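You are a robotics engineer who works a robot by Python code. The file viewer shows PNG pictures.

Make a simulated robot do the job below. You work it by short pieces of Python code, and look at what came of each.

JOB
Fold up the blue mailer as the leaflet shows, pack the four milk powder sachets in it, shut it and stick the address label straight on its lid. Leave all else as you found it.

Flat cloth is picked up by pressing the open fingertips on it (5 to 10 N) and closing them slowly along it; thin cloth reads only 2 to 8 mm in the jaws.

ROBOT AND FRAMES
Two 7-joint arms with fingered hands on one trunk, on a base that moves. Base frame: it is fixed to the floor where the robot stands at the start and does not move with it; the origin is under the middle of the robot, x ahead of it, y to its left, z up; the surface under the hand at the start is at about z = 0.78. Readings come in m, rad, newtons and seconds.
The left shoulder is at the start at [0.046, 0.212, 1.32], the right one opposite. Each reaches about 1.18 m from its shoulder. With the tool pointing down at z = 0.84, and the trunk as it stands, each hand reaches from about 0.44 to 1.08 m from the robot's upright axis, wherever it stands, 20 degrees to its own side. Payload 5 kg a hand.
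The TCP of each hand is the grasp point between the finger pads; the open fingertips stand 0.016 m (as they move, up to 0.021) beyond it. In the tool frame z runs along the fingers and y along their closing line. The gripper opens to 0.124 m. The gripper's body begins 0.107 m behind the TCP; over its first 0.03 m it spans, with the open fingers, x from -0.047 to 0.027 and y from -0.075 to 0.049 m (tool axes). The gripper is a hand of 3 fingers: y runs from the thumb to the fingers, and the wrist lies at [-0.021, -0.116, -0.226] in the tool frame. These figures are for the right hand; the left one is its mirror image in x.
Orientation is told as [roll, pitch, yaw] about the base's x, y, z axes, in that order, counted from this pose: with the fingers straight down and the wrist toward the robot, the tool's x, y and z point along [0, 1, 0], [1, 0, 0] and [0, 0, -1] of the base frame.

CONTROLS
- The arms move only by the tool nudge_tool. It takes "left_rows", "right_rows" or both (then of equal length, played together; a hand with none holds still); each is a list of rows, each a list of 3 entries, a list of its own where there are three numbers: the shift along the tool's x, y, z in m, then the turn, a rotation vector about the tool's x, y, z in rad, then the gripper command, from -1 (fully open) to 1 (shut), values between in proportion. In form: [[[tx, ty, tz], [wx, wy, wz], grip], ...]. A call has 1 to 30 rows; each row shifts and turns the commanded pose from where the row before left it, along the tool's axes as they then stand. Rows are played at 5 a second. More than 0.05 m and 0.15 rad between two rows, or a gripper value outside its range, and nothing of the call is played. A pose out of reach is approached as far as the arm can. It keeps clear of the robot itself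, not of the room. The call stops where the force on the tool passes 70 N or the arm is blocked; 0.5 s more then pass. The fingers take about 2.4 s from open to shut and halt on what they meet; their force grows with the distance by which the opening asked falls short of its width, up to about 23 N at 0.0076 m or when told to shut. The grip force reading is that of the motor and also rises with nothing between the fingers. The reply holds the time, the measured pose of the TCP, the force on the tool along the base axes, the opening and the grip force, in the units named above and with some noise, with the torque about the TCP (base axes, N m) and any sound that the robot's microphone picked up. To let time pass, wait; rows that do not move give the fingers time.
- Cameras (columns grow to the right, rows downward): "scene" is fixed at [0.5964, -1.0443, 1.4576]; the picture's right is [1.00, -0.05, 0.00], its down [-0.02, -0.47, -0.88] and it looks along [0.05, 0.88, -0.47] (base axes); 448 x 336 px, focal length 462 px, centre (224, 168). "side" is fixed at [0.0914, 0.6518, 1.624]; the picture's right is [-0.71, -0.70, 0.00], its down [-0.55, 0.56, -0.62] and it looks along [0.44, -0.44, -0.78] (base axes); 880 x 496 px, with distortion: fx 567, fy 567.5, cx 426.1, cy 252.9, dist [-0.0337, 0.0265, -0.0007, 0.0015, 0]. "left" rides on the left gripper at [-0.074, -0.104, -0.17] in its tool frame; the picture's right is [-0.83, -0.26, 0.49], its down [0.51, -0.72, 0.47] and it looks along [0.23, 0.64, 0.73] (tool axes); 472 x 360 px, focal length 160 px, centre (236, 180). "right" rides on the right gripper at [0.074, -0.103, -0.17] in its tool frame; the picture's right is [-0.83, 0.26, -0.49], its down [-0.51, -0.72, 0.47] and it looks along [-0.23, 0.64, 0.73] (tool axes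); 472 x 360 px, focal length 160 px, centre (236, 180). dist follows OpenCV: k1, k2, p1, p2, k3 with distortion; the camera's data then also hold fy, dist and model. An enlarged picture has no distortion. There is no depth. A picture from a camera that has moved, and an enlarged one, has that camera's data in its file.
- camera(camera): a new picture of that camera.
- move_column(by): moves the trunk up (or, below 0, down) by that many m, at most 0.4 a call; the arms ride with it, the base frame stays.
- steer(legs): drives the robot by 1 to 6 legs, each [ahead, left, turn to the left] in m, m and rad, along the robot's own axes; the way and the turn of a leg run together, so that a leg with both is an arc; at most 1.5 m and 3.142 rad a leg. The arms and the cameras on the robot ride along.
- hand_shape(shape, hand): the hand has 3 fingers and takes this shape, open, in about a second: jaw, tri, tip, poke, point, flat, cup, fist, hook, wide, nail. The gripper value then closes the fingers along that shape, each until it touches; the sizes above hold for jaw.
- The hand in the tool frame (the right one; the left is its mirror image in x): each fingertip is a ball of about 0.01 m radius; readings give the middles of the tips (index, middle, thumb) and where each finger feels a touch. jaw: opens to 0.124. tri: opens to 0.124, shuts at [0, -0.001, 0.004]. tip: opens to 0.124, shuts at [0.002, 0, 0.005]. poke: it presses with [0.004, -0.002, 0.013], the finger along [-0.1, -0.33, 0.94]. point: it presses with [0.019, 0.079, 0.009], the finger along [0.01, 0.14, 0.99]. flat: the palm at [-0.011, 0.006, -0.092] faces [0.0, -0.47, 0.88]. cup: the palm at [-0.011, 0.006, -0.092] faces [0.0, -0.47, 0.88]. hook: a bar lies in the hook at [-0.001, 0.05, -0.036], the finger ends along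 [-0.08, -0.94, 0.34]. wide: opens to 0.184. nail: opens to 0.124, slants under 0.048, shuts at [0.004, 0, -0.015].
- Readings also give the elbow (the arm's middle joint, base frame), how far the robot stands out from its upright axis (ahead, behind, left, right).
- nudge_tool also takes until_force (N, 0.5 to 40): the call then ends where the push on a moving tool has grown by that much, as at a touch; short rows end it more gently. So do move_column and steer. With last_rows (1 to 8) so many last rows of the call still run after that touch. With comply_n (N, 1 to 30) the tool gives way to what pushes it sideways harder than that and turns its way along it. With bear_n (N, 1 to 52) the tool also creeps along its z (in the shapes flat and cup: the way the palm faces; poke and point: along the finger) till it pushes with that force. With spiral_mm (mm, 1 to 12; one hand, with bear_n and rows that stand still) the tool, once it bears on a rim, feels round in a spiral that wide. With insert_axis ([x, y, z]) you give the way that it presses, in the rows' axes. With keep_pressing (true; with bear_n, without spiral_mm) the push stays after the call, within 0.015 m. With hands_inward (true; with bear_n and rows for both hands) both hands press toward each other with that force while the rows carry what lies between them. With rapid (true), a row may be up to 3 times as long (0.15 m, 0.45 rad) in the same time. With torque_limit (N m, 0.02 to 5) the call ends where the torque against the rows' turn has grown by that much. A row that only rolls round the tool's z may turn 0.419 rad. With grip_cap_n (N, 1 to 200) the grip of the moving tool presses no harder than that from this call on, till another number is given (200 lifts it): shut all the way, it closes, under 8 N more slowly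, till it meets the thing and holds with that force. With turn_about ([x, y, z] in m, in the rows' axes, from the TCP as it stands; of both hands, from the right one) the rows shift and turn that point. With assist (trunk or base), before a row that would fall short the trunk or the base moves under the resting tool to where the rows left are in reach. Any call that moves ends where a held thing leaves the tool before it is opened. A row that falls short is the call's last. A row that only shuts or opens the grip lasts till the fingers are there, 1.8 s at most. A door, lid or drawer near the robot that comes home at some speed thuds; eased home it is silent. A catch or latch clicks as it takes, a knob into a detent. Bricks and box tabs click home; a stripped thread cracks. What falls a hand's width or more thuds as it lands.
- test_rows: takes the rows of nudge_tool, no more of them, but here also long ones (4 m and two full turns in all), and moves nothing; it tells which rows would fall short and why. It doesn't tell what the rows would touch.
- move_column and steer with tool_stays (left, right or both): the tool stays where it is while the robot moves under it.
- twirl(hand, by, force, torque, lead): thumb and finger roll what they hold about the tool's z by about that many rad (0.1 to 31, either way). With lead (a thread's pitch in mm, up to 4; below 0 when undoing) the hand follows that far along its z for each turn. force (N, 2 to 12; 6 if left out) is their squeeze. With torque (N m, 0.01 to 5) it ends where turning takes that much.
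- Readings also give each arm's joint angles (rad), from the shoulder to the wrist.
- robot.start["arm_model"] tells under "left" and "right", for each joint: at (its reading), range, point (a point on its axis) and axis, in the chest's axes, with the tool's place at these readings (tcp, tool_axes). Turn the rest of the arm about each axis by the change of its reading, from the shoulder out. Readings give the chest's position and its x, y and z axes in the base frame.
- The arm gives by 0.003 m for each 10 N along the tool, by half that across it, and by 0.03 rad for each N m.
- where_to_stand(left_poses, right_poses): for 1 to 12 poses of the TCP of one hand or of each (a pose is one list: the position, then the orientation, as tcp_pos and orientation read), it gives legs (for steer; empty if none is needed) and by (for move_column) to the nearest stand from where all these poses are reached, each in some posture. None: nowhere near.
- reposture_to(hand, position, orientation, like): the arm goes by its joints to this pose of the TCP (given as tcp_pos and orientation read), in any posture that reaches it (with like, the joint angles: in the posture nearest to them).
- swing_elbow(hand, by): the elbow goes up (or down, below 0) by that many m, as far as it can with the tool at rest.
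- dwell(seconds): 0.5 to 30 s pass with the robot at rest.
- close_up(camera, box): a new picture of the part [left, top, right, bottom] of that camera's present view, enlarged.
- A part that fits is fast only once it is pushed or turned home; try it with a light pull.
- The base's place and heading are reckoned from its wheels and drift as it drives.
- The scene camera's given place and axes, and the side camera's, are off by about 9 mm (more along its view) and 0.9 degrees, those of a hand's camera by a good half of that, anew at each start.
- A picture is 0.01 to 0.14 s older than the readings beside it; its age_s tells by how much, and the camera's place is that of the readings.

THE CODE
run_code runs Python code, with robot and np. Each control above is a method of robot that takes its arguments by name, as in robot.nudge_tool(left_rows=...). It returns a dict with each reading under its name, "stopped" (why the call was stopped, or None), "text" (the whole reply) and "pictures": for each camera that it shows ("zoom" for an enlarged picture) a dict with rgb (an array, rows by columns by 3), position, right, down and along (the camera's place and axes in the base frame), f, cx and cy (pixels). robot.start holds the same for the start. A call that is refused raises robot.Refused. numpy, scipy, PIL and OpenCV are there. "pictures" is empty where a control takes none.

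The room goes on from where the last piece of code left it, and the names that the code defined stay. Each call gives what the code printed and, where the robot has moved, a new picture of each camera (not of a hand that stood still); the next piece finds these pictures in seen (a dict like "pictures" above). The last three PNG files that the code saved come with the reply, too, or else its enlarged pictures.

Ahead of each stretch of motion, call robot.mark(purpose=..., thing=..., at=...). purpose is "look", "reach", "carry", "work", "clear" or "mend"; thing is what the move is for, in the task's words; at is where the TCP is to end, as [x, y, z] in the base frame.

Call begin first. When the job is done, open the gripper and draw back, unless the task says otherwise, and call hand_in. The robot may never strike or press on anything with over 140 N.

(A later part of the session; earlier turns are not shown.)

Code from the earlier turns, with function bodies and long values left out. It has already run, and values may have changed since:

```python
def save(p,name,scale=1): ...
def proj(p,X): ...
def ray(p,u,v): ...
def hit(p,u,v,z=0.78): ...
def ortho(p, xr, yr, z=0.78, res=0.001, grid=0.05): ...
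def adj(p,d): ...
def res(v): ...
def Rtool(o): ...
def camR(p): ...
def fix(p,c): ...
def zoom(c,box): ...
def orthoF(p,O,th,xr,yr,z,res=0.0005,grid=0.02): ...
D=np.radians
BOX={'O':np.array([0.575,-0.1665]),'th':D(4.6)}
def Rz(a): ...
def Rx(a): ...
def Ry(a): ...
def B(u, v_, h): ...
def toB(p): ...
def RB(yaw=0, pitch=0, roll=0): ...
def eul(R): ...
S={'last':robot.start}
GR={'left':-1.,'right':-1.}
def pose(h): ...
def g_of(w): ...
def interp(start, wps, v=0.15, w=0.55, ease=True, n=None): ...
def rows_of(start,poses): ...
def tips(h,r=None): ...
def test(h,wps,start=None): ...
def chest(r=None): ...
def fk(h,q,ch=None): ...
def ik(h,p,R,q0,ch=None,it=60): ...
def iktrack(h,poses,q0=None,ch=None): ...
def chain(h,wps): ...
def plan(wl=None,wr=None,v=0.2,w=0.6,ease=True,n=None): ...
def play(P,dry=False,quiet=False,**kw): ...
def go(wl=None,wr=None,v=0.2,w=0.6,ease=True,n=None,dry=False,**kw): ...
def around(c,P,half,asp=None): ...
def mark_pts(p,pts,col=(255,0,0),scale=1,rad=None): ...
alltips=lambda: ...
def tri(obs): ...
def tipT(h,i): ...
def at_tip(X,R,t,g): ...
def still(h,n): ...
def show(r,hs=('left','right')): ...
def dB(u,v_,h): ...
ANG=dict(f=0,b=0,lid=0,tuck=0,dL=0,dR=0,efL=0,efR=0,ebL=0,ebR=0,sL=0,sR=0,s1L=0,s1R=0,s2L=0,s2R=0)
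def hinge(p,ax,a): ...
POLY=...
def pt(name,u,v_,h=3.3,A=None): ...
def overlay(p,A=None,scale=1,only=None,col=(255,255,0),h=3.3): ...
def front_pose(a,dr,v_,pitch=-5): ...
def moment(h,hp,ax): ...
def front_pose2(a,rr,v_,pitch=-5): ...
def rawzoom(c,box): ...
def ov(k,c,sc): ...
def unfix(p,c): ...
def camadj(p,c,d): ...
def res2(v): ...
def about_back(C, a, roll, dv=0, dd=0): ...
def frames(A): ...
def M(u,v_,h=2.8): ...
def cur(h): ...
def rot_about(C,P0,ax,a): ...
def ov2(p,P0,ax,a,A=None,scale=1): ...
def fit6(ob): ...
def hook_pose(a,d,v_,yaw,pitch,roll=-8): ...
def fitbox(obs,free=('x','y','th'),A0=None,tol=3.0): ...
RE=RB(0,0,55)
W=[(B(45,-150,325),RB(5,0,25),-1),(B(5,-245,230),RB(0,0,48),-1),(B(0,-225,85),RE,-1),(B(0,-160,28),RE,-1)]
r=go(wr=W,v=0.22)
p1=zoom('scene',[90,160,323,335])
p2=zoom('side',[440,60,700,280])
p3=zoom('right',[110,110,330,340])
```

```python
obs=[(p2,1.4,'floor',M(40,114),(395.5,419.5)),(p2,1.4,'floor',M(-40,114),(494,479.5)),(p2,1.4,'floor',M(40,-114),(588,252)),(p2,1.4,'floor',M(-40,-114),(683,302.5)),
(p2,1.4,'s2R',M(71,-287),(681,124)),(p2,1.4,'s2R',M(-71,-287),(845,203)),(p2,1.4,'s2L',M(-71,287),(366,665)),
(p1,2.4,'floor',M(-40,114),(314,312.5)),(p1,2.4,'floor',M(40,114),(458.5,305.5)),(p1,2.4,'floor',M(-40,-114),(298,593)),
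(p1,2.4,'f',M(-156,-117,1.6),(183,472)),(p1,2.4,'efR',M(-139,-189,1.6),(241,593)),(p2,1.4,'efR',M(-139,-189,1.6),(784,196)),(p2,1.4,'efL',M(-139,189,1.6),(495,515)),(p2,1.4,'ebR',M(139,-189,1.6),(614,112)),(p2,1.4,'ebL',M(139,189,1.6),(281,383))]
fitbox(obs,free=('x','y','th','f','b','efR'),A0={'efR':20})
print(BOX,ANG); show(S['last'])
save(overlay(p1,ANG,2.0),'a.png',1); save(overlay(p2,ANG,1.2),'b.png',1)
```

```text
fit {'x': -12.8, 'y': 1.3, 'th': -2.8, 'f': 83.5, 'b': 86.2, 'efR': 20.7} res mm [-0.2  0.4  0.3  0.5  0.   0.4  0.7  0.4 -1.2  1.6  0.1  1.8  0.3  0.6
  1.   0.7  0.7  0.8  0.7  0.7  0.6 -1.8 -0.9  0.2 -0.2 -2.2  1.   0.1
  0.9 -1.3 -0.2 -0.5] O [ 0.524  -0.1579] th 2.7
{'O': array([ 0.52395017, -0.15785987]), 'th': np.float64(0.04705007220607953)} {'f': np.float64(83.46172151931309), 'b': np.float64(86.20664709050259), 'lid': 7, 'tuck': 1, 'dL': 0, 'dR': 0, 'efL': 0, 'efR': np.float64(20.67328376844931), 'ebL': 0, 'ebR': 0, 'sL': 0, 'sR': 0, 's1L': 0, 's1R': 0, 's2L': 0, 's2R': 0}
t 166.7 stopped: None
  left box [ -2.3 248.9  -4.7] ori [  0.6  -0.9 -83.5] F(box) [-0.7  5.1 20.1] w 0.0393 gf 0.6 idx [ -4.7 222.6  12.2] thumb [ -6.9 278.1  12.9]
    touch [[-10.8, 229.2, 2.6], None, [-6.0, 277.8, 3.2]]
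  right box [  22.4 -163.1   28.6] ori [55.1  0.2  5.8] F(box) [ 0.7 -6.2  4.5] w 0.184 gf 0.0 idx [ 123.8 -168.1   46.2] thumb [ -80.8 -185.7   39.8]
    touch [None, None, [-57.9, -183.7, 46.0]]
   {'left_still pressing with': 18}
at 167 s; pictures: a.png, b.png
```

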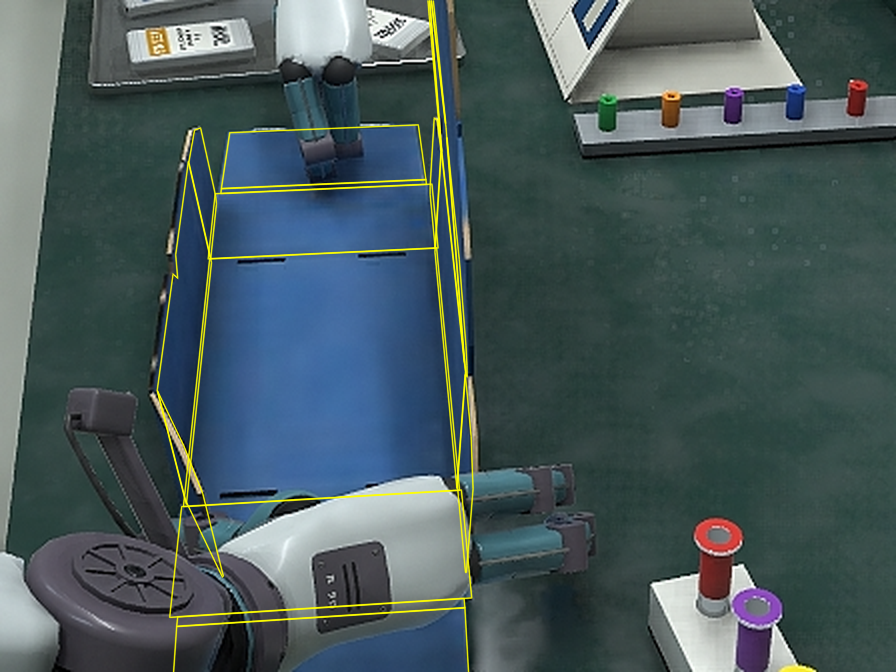

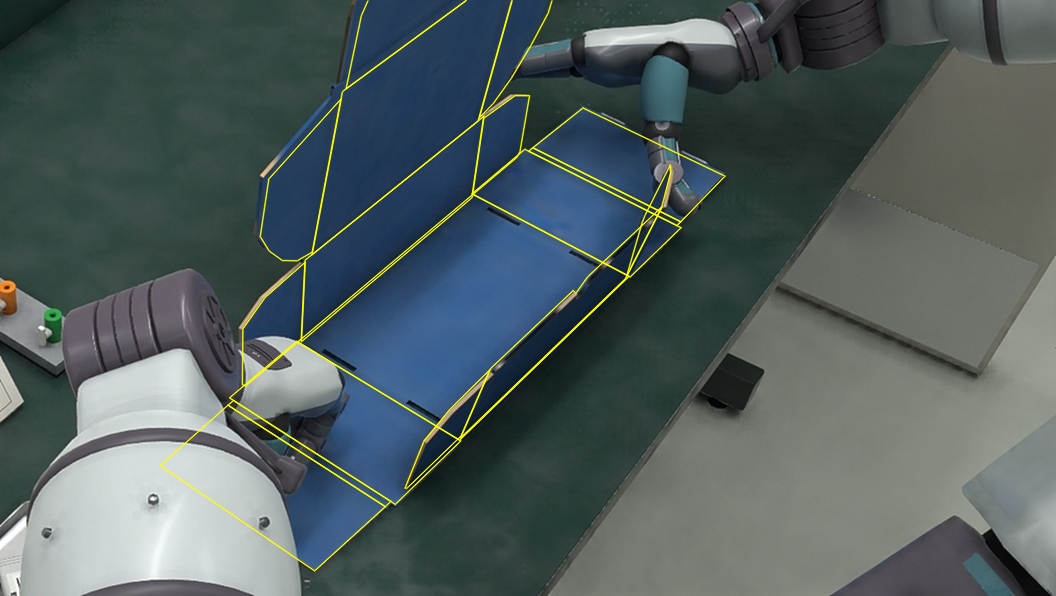

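```python
def gw(w): return float(np.clip(1-2*w/184,-1,1))
def earwp(a,s,r=53,du=0,h=39.5):
    # s=-1 right side, +1 left side
    hu=79 if a<80 else 79+(a-80)*0.06
    u=hu-r*np.sin(D(a))+11.2*np.cos(D(a)); v_=117.6+r*np.cos(D(a))+11.2*np.sin(D(a))
    return (B(du,s*(v_+6),h),RB(0,0,-55*s),gw(2*u-20))
robot.mark(purpose="work", thing="the mailer's two right ears", at=earwp(100,-1)[0].tolist())
W=[earwp(a,-1,du=d) for a,d in ((20,1),(45,0),(70,0),(88,-1),(102,-1))]
print([(toB(w[0]).round(),round(w[2],2)) for w in W])
r=go(wr=W,n=20,v=0.08)
print(np.array(r['right_fingertips'])*1000, r['right_width'])
p1=zoom('scene',[90,160,323,335]); p2=zoom('side',[490,40,690,200]); p3=zoom('right',[110,110,330,340])
save(p1,'a.png',2.0); save(p2,'b.png',1.2); save(p3,'c.png',2)
```

```text
[(array([   1., -177.,   39.]), -0.33), (array([  -0., -169.,   39.]), 0.14), (array([   0., -152.,   39.]), 0.5), (array([  -1., -137.,   39.]), 0.63), (array([  -1., -124.,   39.]), 0.65)]
t 171.4 stopped: None
  right box [  -2.2 -124.4   40.7] ori [54.9  0.2  3.3] F(box) [-1.  -3.5  1.1] w 0.154 gf 4.6 idx [  83.4 -122.7   50.6] thumb [ -86.9 -130.6   43.5]
    touch [[57.8, -161.9, 76.4], None, [-79.3, -124.4, 44.3]]
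   {'left_still pressing with': 18}
[[  8.8  85.6  -5.2]
 [-15.7  86.2  -5.7]
 [ -1.  -84.8  -5.9]] 0.154
at 172 s; pictures: scene, right, side, a.png, b.png, c.png
```

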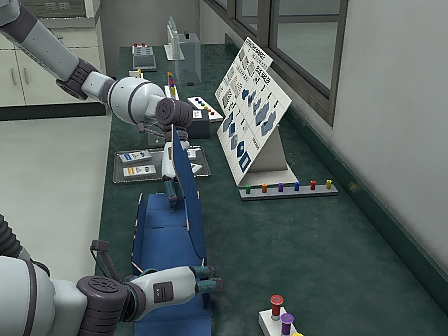

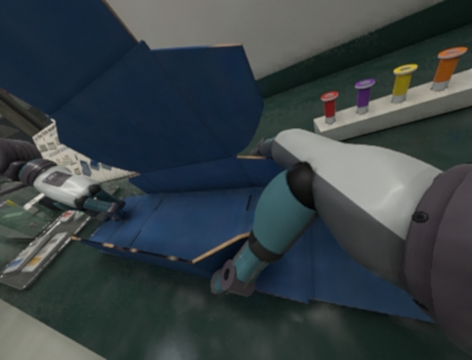

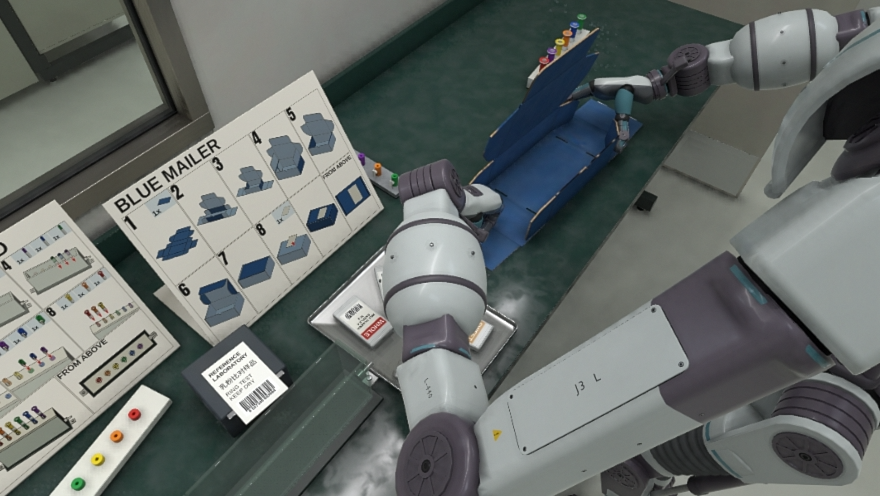

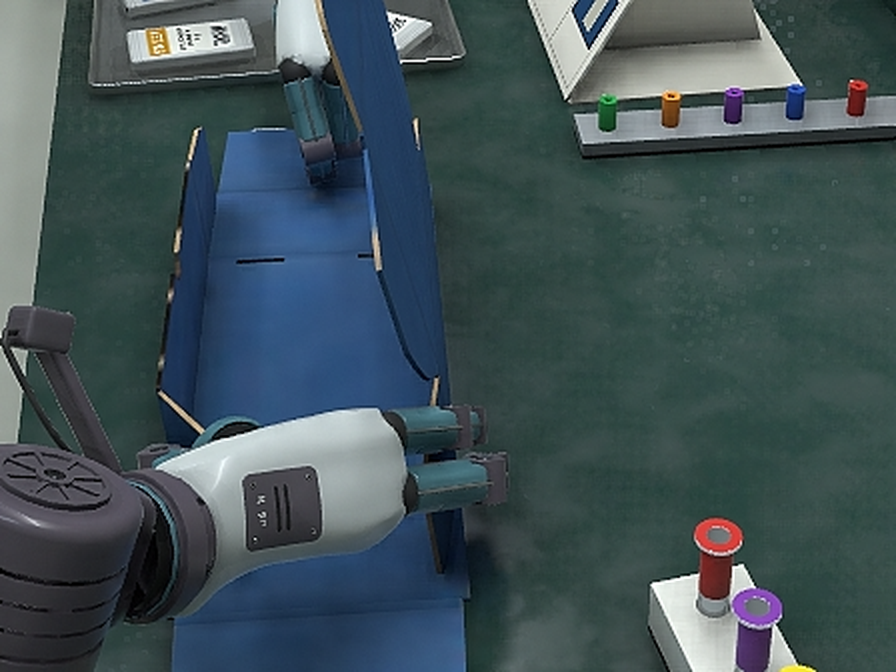

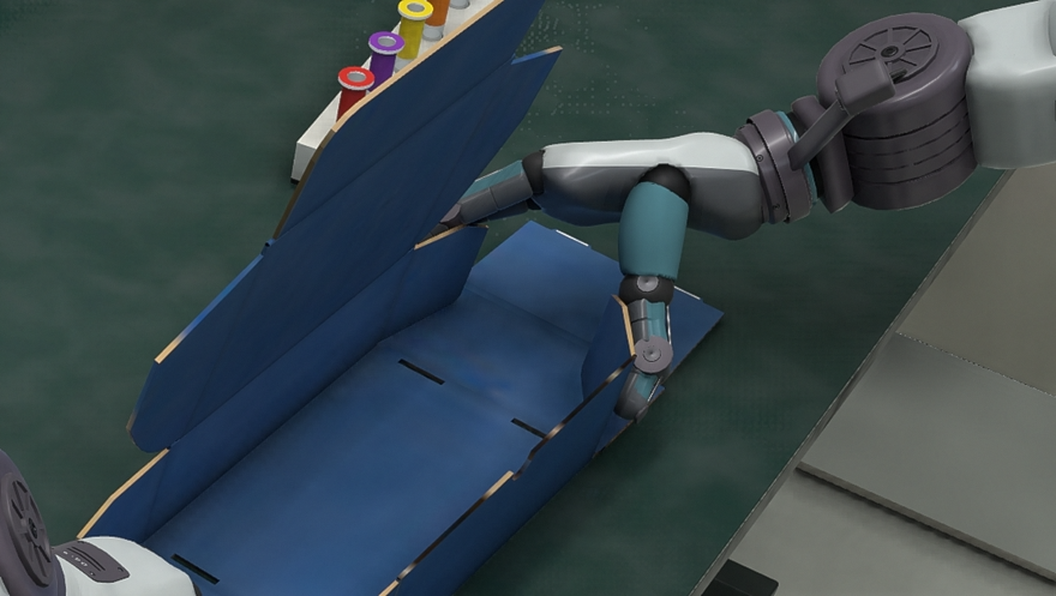

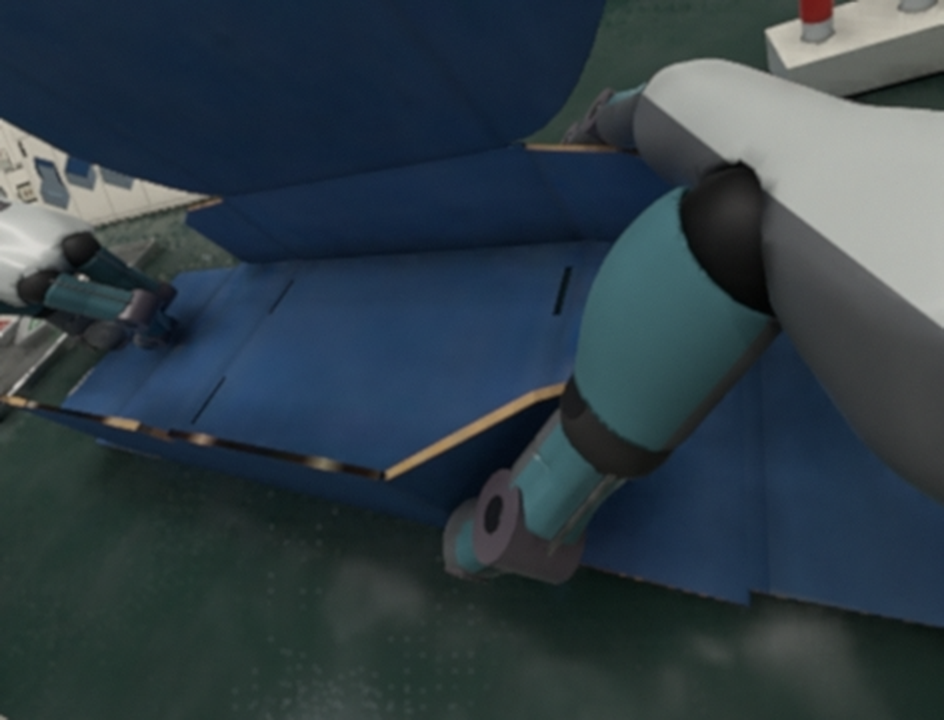

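```python
print(S['last']['text'][:1500])
r=robot.dwell(seconds=0.5); show(r)
print(np.array(r['right_fingertips'])*1000, r['right_width'])
```

```text
clock: 171.4
left_tcp_pos: [0.5098, 0.0908, 0.7753]
left_orientation: [0.01, -0.015, -1.457]
left_ft_force: [0.4, 3.0, 18.5]
left_still pressing with: 18
left_wrist_torque: [0.16, 0.13, -0.05]
left_width: 0.0395
left_finger_force: 0.7
left_shape: nail
left_fingertips: [[-0.0039, 0.0264, -0.0165], [0.0124, -0.0036, -0.0587], [-0.0024, -0.0291, -0.0181]]
left_touch: [[-0.0084, 0.0211, -0.0068], -, [-0.0021, -0.0297, -0.0079]]
left_joint angles: [0.569, 0.703, -0.803, 1.829, 1.206, -1.084, -0.801]
left_elbow: [0.1841, 0.5048, 1.0192]
right_tcp_pos: [0.5276, -0.2822, 0.8207]
right_orientation: [0.959, 0.003, 0.057]
right_ft_force: [-0.8, -3.5, 1.1]
right_wrist_torque: [0.05, -0.03, 0.09]
right_width: 0.154
right_finger_force: 4.6
right_shape: wide
right_fingertips: [[0.0088, 0.0856, -0.0052], [-0.0157, 0.0862, -0.0057], [-0.001, -0.0848, -0.0059]]
right_touch: [[0.0075, 0.0595, -0.0518], -, [0.0032, -0.0771, -0.0013]]
right_joint angles: [0.288, 1.138, -0.714, 1.726, 2.421, -0.361, -0.445]
right_elbow: [0.0676, -0.6372, 1.1457]
right joints allow a turn about the tool's z of: [0.175, -2.793]
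trunk travel left (down, up): [-0.546, 0.017]
robot x, y, heading: [-0.0039, -0.0013, 0.002]
stands out: [0.637, 0.26, 0.598, 0.726]
chest position: [-0.0025, -0.0012, 1.3678]
chest axes: [[0.9827, 0.0, -0.1854], [0.0, 1.0, 0.0002], [0.1854, -0.0002, 0.9827]]
t 172.5 stopped: None
  left box [ -2.4 249.   -4.7] ori [  0.6  -0.9 -83.5] F(box) [-0.1  2.9 18.3] w 0.0395 gf 0.4 idx [ -4.8 222.6  12.2] thumb [ -7.  278.1  12.9]
    touch [[-9.5, 227.6, 2.8], None, [-6.3, 277.6, 2.9]]
  right box [  -2.3 -124.4   40.9] ori [54.9  0.2  3.4] F(box) [-0.9 -2.5  1.4] w 0.1503 gf 5.1 idx [  81.  -122.6   49.6] thumb [ -85.4 -129.6   42.9]
    touch [[57.1, -162.3, 76.5], None, [-76.8, -123.6, 42.9]]
   {'left_mean force': [-0.34, 2.49, 18.0], 'left_still pressing with': 18, 'right_mean force': [-0.75, -3.02, 1.62]}
[[  7.8  83.3  -4.5]
 [-15.5  83.7  -3.2]
 [ -1.  -83.2  -4.5]] 0.1503
at 172 s; pictures: scene, side
```

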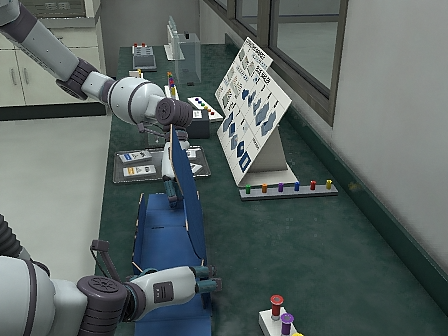

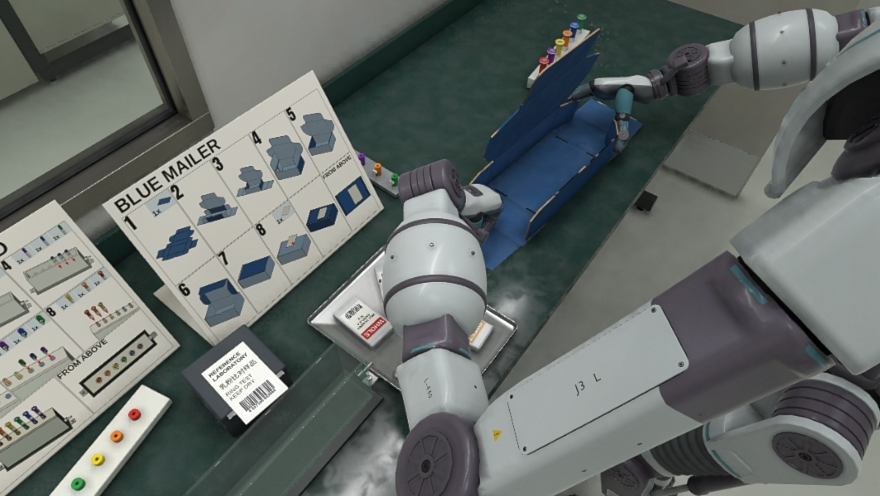

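```python
robot.mark(purpose="mend", thing="the mailer's two right ears", at=B(0,-170,39).tolist())
GR['right']=gw(82)
P=plan(wr=[(B(0,-171,38),RB(0,0,55),gw(82))],n=6)
P['right']+= [P['right'][-1]]*8
r=play(P,grip_cap_n=200)
print(np.array(r['right_fingertips'])*1000, r['right_width'])
p1=zoom('scene',[90,160,323,335]); p2=zoom('side',[490,40,690,200]); p3=zoom('right',[110,110,330,340])
save(p1,'a.png',2.0); save(p2,'b.png',1.2); save(p3,'c.png',2)
```

```text
t 175.8 stopped: None
  right box [   0.8 -170.7   36.2] ori [54.9  0.   2.5] F(box) [ 1.4 -1.1 -0.7] w 0.0631 gf 7.5 idx [  42.6 -162.7   39.8] thumb [ -34.2 -166.7   34.5]
    touch [[35.0, -158.6, 37.5], None, [-39.4, -154.9, 31.1]]
   {'left_mean force': [-0.5, 2.23, 17.85], 'left_still pressing with': 18, 'right_mean force': [0.93, -1.03, 1.33]}
[[  7.6  41.8   4.6]
 [-14.7  47.5   3.8]
 [  0.8 -35.    4.1]] 0.0631
at 177 s; pictures: scene, right, side, a.png, b.png, c.png
```

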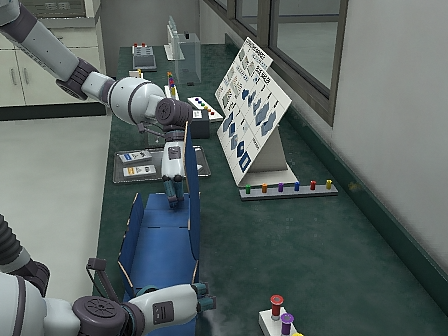

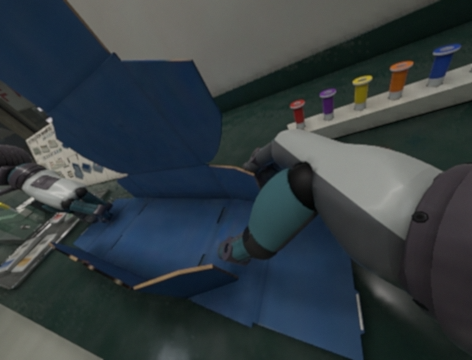

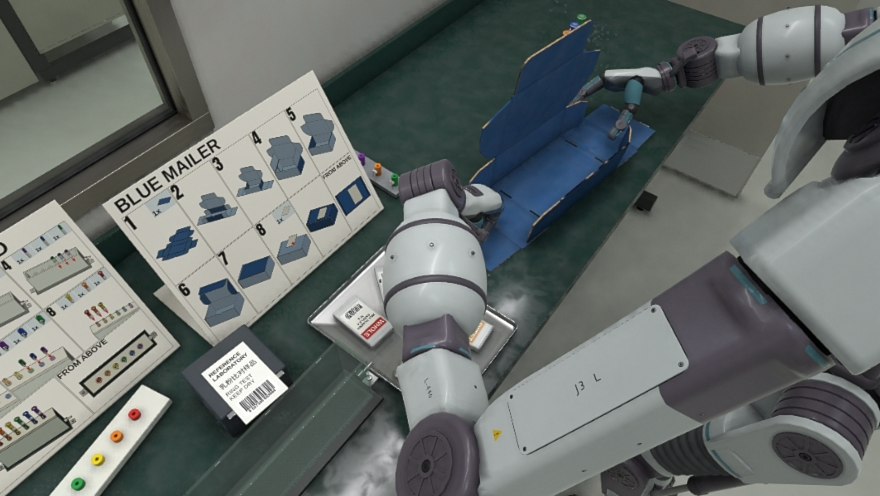

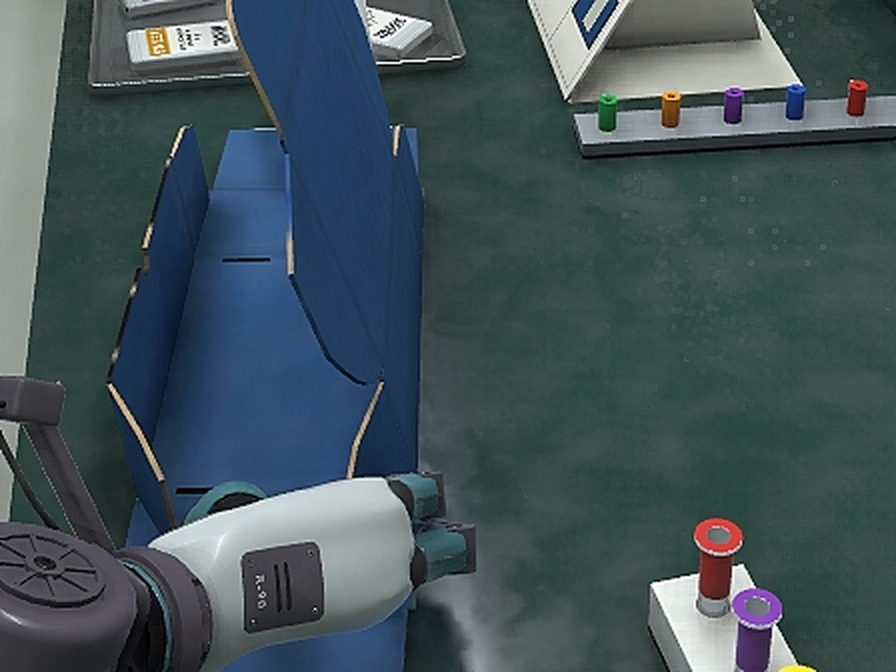

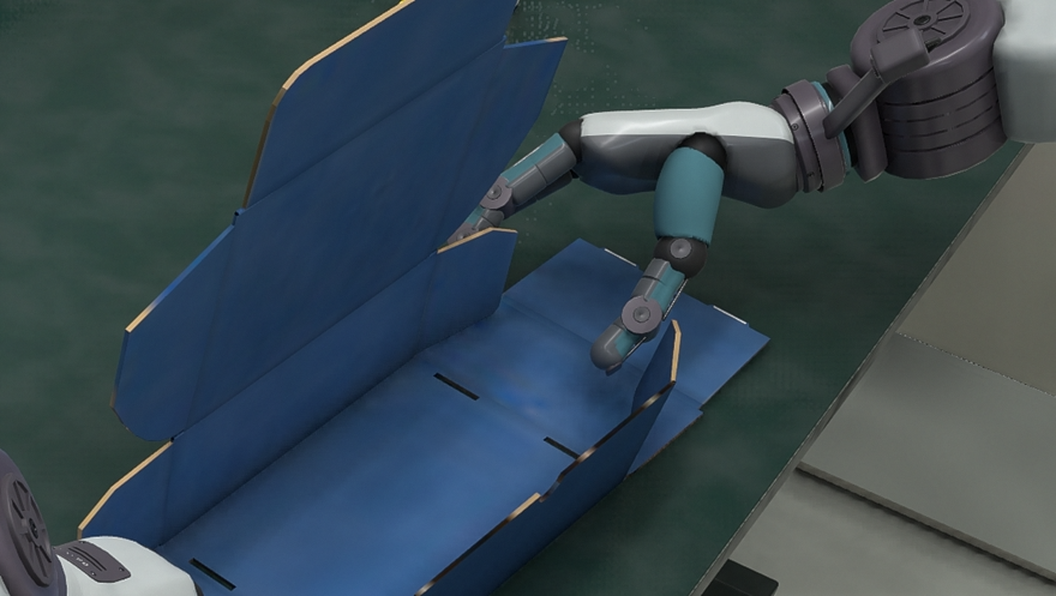

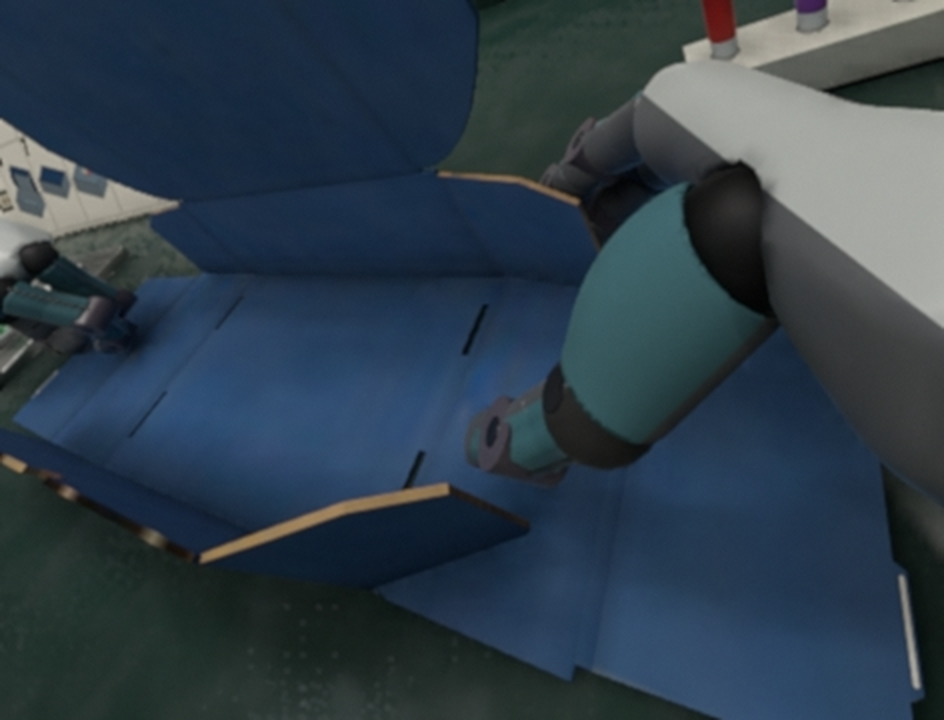

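```python
obs=[(p2,1.2,'floor',M(40,114),(213.5,574)),(p2,1.2,'floor',M(40,-114),(456.5,386.5)),
(p2,1.2,'s2R',M(71,-287),(578,238)),(p2,1.2,'s2R',M(-71,-287),(769,339)),
(p1,2,'floor',M(-40,114),(246.5,260)),
(p1,2,'f',M(-156,-117,1.6),(109,383)),(p1,2,'efR',M(-139,-189,1.6),(163,481)),(p2,1.2,'efR',M(-139,-189,1.6),(676,321)),(p2,1.2,'f',M(-156,-117,1.6),(674,381)),(p2,1.2,'ebR',M(139,-189,1.6),(516,232)),(p2,1.2,'ebL',M(139,189,1.6),(81,529)),
(p2,1.2,'b',M(156,-117,1.6),(438,252)),(p1,2,'b',M(156,-117,1.6),(382,382)),(p1,2,'efL',M(-139,189,1.6),(189,126)),(p2,1.2,'dL',M(274,181,1.6),(128,331)),(p2,1.2,'dR',M(274,-181,1.6),(566,39))]
fitbox(obs,free=('x','y','th','f','b','efR','ebR','lid'),A0={'efR':35,'ebR':25})
print(BOX,ANG); show(S['last'])
save(overlay(p1,ANG,2.0),'a.png',1); save(overlay(p2,ANG,1.2),'b.png',1)
```

```text
fit {'x': -16.7, 'y': -0.7, 'th': -3.5, 'f': 82.9, 'b': 95.8, 'efR': 28.9, 'ebR': 3.4, 'lid': -3.4} res mm [-1.6  0.5 -0.5  0.5 -0.6  2.7 -0.   3.   1.6  0.1 -0.5  1.6 -0.5  1.7
 -1.1 -0.6 -0.   1.4  0.2 -0.2  3.7  2.7  5.3  3.3  9.1 -0.4  0.7 -0.8
  0.4 -0.4  0.6 -1.4] O [ 0.5073 -0.1586] th -0.81
NOT APPLIED
{'O': array([ 0.52395017, -0.15785987]), 'th': np.float64(0.04705007220607953)} {'f': np.float64(83.46172151931309), 'b': np.float64(86.20664709050259), 'lid': 7, 'tuck': 1, 'dL': 0, 'dR': 0, 'efL': 0, 'efR': np.float64(20.67328376844931), 'ebL': 0, 'ebR': 0, 'sL': 0, 'sR': 0, 's1L': 0, 's1R': 0, 's2L': 0, 's2R': 0}
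t 175.8 stopped: None
  left box [ -0.9 248.7  -4.6] ori [  0.6  -1.  -83.5] F(box) [-1.   1.5 19. ] w 0.0395 gf 0.6 idx [ -3.7 221.3  13.4] thumb [ -4.8 277.9  13.4]
    touch [[-9.0, 227.3, 2.0], None, [-3.6, 277.8, 3.3]]
  right box [   0.8 -170.7   36.2] ori [54.9  0.   2.5] F(box) [ 1.4 -1.1 -0.7] w 0.0631 gf 7.5 idx [  42.6 -162.7   39.8] thumb [ -34.2 -166.7   34.5]
    touch [[35.0, -158.6, 37.5], None, [-39.4, -154.9, 31.1]]
   {'left_mean force': [-0.5, 2.23, 17.85], 'left_still pressing with': 18, 'right_mean force': [0.93, -1.03, 1.33]}
at 177 s; pictures: a.png, b.png
```

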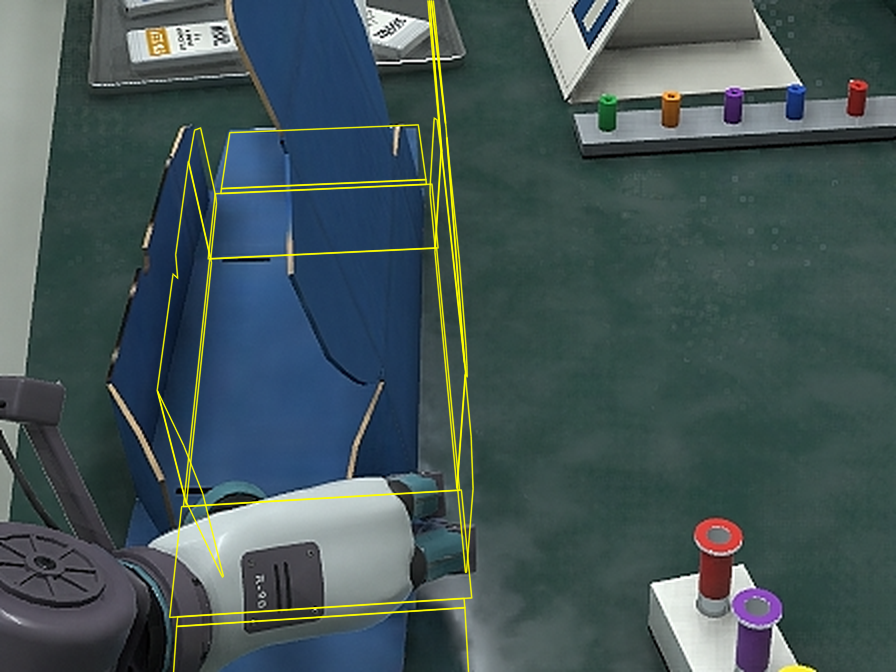

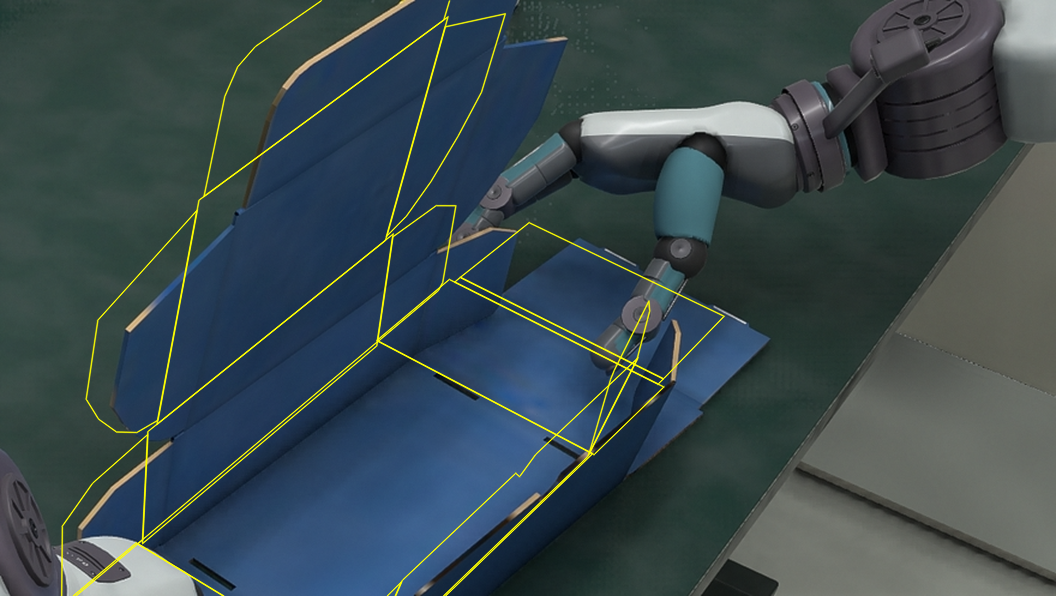

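```python
p1=zoom('scene',[90,160,323,335]); p2=zoom('side',[440,20,700,280]); p3=zoom('right',[110,110,330,340])
save(p1,'a.png',2.4); save(p2,'b.png',1.4); save(p3,'c.png',2)
print(robot.camera(camera='right').keys())
```

```text
dict_keys(['stopped', 'text', 'taken', 'pictures'])
at 177 s; pictures: a.png, b.png, c.png
```

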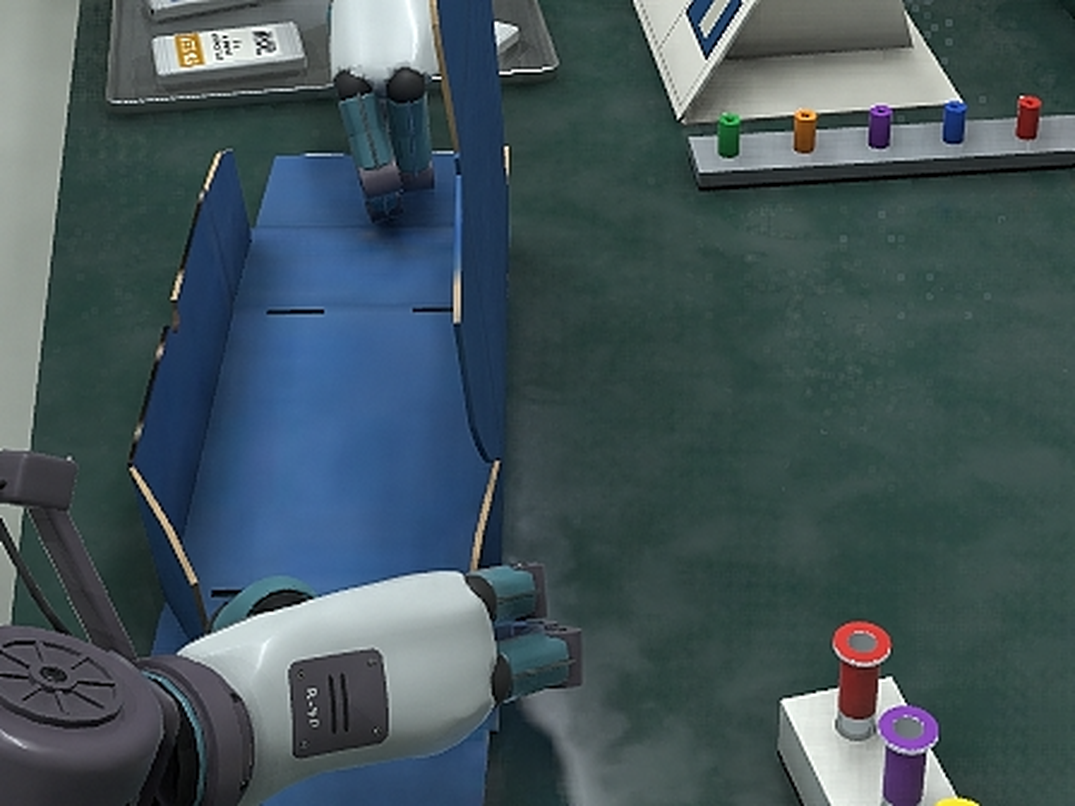

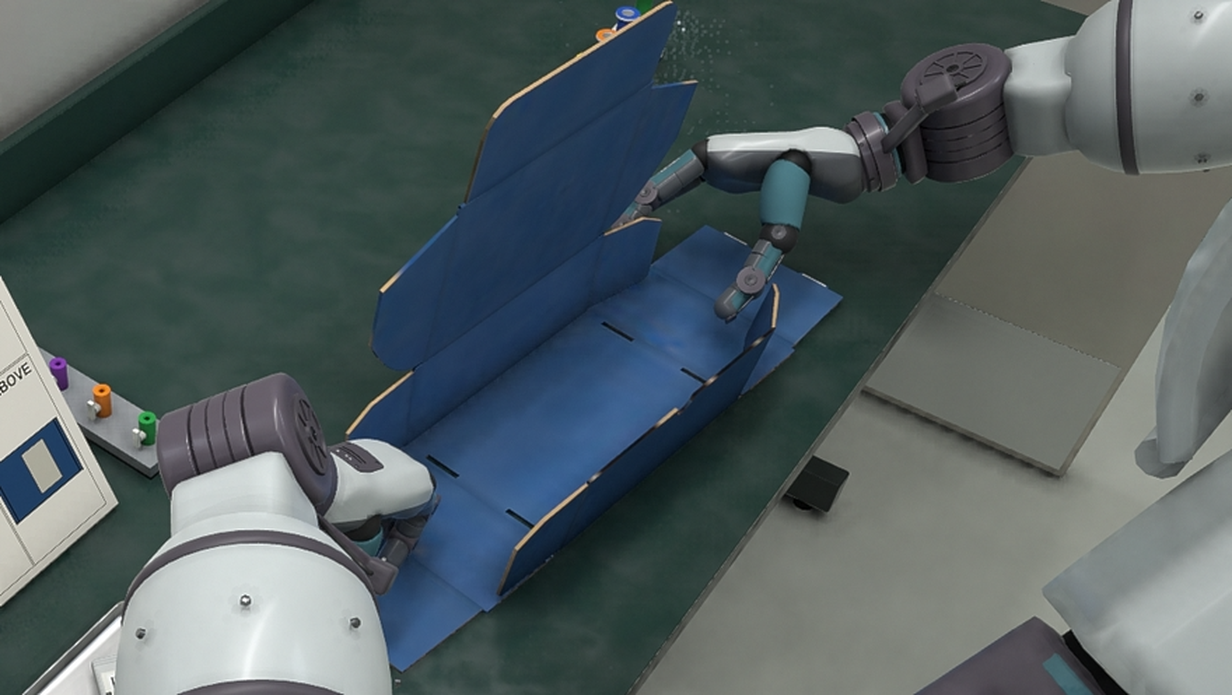

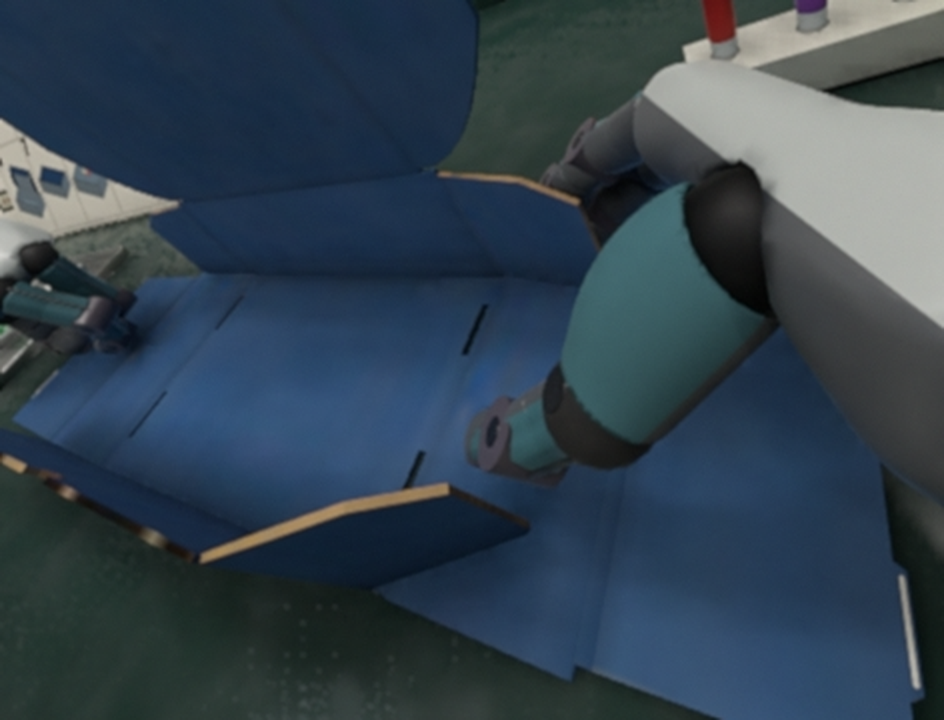

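```python
obs=[(p2,1.4,'floor',M(40,114),(443,466.5)),(p2,1.4,'floor',M(40,-114),(617.5,331.5)),
(p2,1.4,'s2R',M(71,-287),(705,225)),(p2,1.4,'s2R',M(-71,-287),(843,298)),(p2,1.4,'s2L',M(-71,287),(402,672)),
(p1,2.4,'floor',M(-40,114),(296,312)),
(p1,2.4,'f',M(-156,-117,1.6),(133,467)),(p1,2.4,'efR',M(-139,-189,1.6),(195,582)),(p2,1.4,'efR',M(-139,-189,1.6),(775,285)),(p2,1.4,'f',M(-156,-117,1.6),(774,329)),(p2,1.4,'ebR',M(139,-189,1.6),(660,221)),(p2,1.4,'ebL',M(139,189,1.6),(347,433)),
(p2,1.4,'b',M(156,-117,1.6),(604,235)),(p1,2.4,'b',M(156,-117,1.6),(497,461)),(p1,2.4,'efL',M(-139,189,1.6),(221,152)),(p2,1.4,'dL',M(274,181,1.6),(381,292)),(p2,1.4,'dR',M(274,-181,1.6),(696,82))]
fitbox(obs,free=('x','y','th','f','b','efR','ebR','lid'),A0={'efR':35,'ebR':25})
print(BOX,ANG); show(S['last'])
save(overlay(p1,ANG,2.0),'a.png',1); save(overlay(p2,ANG,1.2),'b.png',1)
```

```text
fit {'x': -17.0, 'y': -1.6, 'th': -3.3, 'f': 82.7, 'b': 90.1, 'efR': 28.7, 'ebR': 8.9, 'lid': 5.9} res mm [-0.5  0.5 -0.1  0.2 -1.1  1.9 -0.9  1.6  0.7  1.1  0.6  0.7 -1.8 -0.8
 -0.4  0.4 -0.1 -1.6  0.7 -0.2  0.7 -1.1  0.9  0.4 -0.6 -0.9  0.  -1.7
  2.6 -0.6  1.5 -0.6  0.3 -2.1] O [ 0.507  -0.1595] th -0.56
{'O': array([ 0.50697054, -0.15945936]), 'th': np.float64(-0.009734592872298595)} {'f': np.float64(82.68343546672725), 'b': np.float64(90.13289957168992), 'lid': np.float64(5.88063955874448), 'tuck': 1, 'dL': 0, 'dR': 0, 'efL': 0, 'efR': np.float64(28.673916149710966), 'ebL': 0, 'ebR': np.float64(8.855588258420791), 'sL': 0, 'sR': 0, 's1L': 0, 's1R': 0, 's2L': 0, 's2R': 0}
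t 175.8 stopped: None
  left box [  2.  250.   -4.6] ori [  0.6  -1.  -83.5] F(box) [-1.1  1.4 19. ] w 0.0395 gf 0.6 idx [  0.7 222.5  13.4] thumb [ -3.6 278.9  13.4]
    touch [[-5.0, 228.2, 2.0], None, [-2.4, 278.9, 3.3]]
  right box [  27.5 -168.6   36.2] ori [54.9  0.   2.5] F(box) [ 1.4 -1.  -0.7] w 0.0631 gf 7.5 idx [  68.8 -158.2   39.8] thumb [  -7.7 -166.7   34.5]
    touch [[60.9, -154.6, 37.5], None, [-13.6, -155.2, 31.1]]
   {'left_mean force': [-0.5, 2.23, 17.85], 'left_still pressing with': 18, 'right_mean force': [0.93, -1.03, 1.33]}
at 177 s; pictures: a.png, b.png
```

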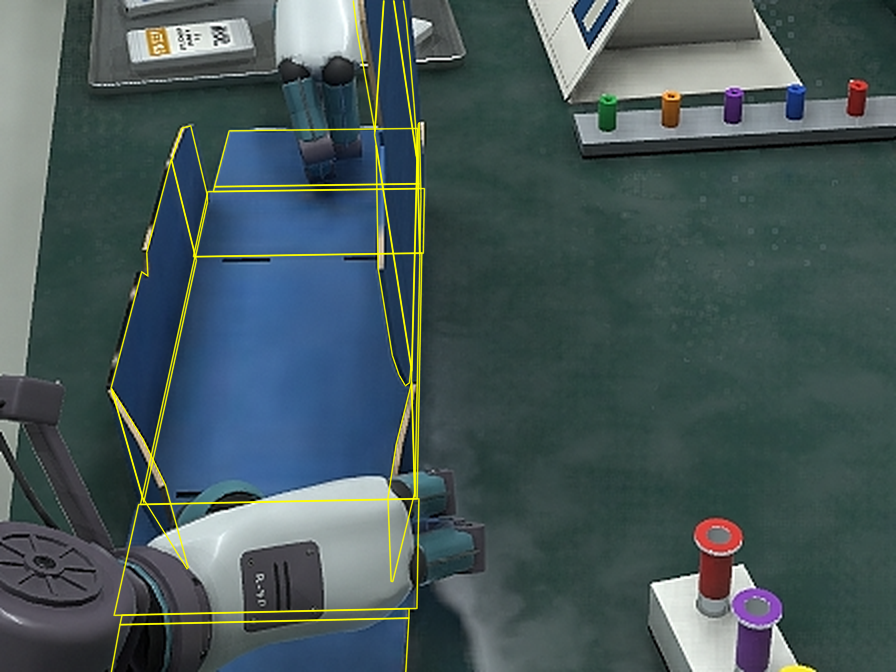

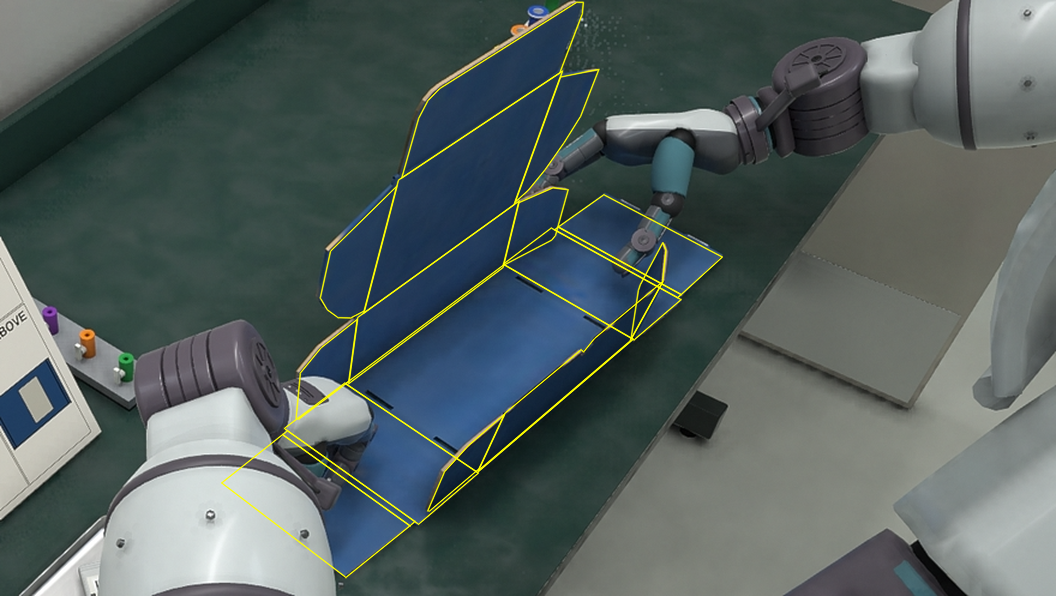

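```python
def on_tool_plane(pic,uv,h,x=0.0):
    p,R=pose(h); d=pic['along']+pic['right']*(uv[0]-pic['cx'])/pic['f']+pic['down']*(uv[1]-pic['cy'])/pic['f']
    o=R.T@(pic['position']-p); d=R.T@d; t=(x-o[0])/d[0]; return (o+t*d)*1000
for n,uv,x in(('th base',(795,158),0),('th2',(778,237),0),('thIP',(750,279),0.008),('thtip',(727,305),0),('knuckle',(703,152),0.009),('PIP',(647,195),0.017)):
    print(n,on_tool_plane(p2,np.array(uv)/1.4,'right',x).round())
robot.mark(purpose="mend", thing="the mailer's front wall, to hold it", at=B(-78,50,17).tolist())
WL=[(B(0,248,35),RB(-83,0,0),GR['left']),(B(-35,190,125),RB(-55,0,0),GR['left']),(B(-80,60,125),RB(0,-3,0),GR['left'])]
WR=[(B(40,-185,37),RB(3,0,55),GR['right']),(B(45,-225,42),RB(0,0,55),GR['right'])]
go(WL,WR,dry=True)
P=plan(WL,WR,v=0.2,w=0.65)
for q,e in iktrack('left',P['left'])[::3]: print(np.round(q,2),e)
print([ (j['range']) for j in robot.start['arm_model']['left']['joints']] if 'joints' in robot.start['arm_model']['left'] else robot.start['arm_model']['left'].keys())
```

```text
th base [   0.  -27. -132.]
th2 [  0. -53. -68.]
thIP [  8. -55. -24.]
thtip [  0. -50.   1.]
knuckle [   9.   40. -102.]
PIP [ 17.  57. -47.]
rows 16 ['every row is in reach', 'left fingertips at the last pose, as now bent (base frame): [[0.453, -0.103, 0.921], [0.42, -0.086, 0.96], [0.397, -0.101, 0.92]]']
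[ 0.57  0.71 -0.8   1.84  1.21 -1.09 -0.79] 7.59737996437374e-05
[ 0.58  0.73 -0.75  2.07  1.03 -1.17 -0.35] 2.226394051230763e-05
[ 0.52  0.62 -0.75  2.25  0.63 -1.31  0.16] 1.372829872378669e-05
[ 0.43  0.45 -0.81  2.3   0.2  -1.5   0.5 ] 7.613000989431546e-06
[ 0.37  0.24 -0.91  2.27 -0.2  -1.7   0.75] 6.2166609750654355e-06
dict_keys(['at', 'range', 'point', 'axis', 'slides', 'tcp', 'tool_axes'])
at 177 s; pictures: scene, side
```

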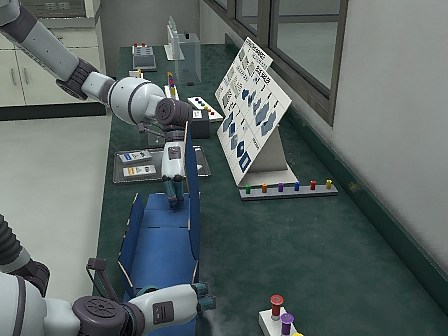

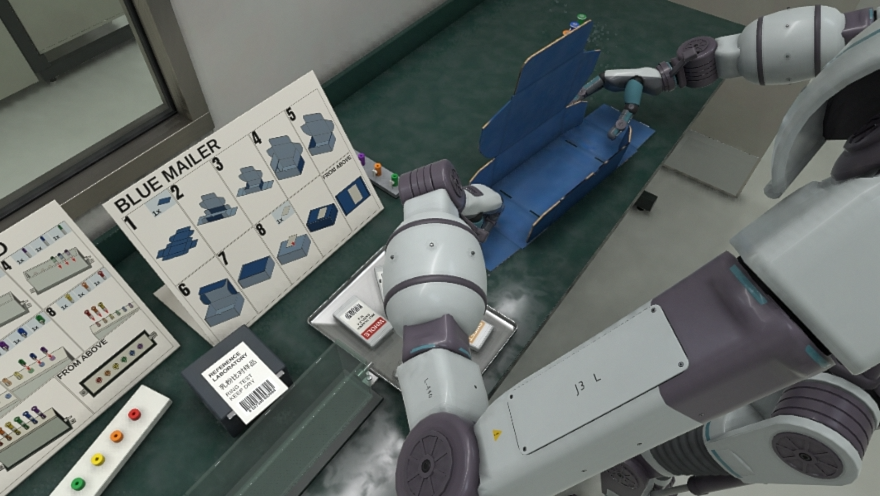

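```python
print(np.round(robot.start['arm_model']['left']['range'],2))
r=play(P)
r=robot.hand_shape(shape='jaw',hand='left'); GR['left']=-1; show(r)
print(np.array(r['right_fingertips'])*1000, r['left_joint angles'], r['left_elbow'])
p1=zoom('scene',[90,160,323,335]); p2=zoom('side',[440,20,700,280]); p3=zoom('left',[130,80,350,340])
save(overlay(p1,ANG,2.4),'a.png',1); save(overlay(p2,ANG,1.4),'b.png',1); save(overlay(p3,ANG,2),'c.png',1)
```

```text
[[-1.15  2.97]
 [-0.4   2.57]
 [-2.57  2.57]
 [ 0.03  2.51]
 [-2.86  2.86]
 [-2.01  2.01]
 [-3.    3.  ]]
t 177.3 stopped: stopped in row 1 (right hand): the held thing left the tool; the commanded pose is now the measured one
  left box [  2.9 249.4  -2.8] ori [  0.4  -0.9 -83.7] F(box) [-0.3  0.3  3.4] w 0.0392 gf 0.7 idx [  2.4 221.5  14. ] thumb [ -3.7 278.3  13.5]
    touch [[-3.5, 225.1, 3.8], None, [-3.7, 279.3, 4.1]]
  right box [  29.1 -169.1   37.2] ori [54.9  0.1  2.6] F(box) [ 0.6  0.2 -0.8] w 0.0823 gf 0.1 idx [  78.3 -158.2   41.6] thumb [ -23.3 -169.5   35.7]
    touch [[70.3, -155.4, 40.3], None, None]
t 178.2 stopped: None
  left box [  3.6 240.1  19.8] ori [  0.5   0.8 -83.5] F(box) [-2.1  1.3 44.1] w 0.1139 gf 0.0 idx [  4.2 169.3  14.8] thumb [ -3.9 292.8  13.7]
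    touch [None, [23.1, 173.5, 4.9], [-4.3, 292.7, 5.1]]
  right box [  24.6 -173.8   32.2] ori [55.1  0.2  2.5] F(box) [ 0.  -1.  -0.4] w 0.0803 gf 0.1 idx [  74.1 -162.9   36.3] thumb [ -27.7 -174.2   30.8]
[[  8.3  50.    4.3]
 [-14.8  51.6   5.3]
 [  0.1 -52.3   2.9]] [0.599, 0.698, -0.81, 1.859, 1.182, -1.129, -0.74] [0.1956, 0.4988, 1.0234]
at 179 s; pictures: scene, left, side, a.png, b.png, c.png
```

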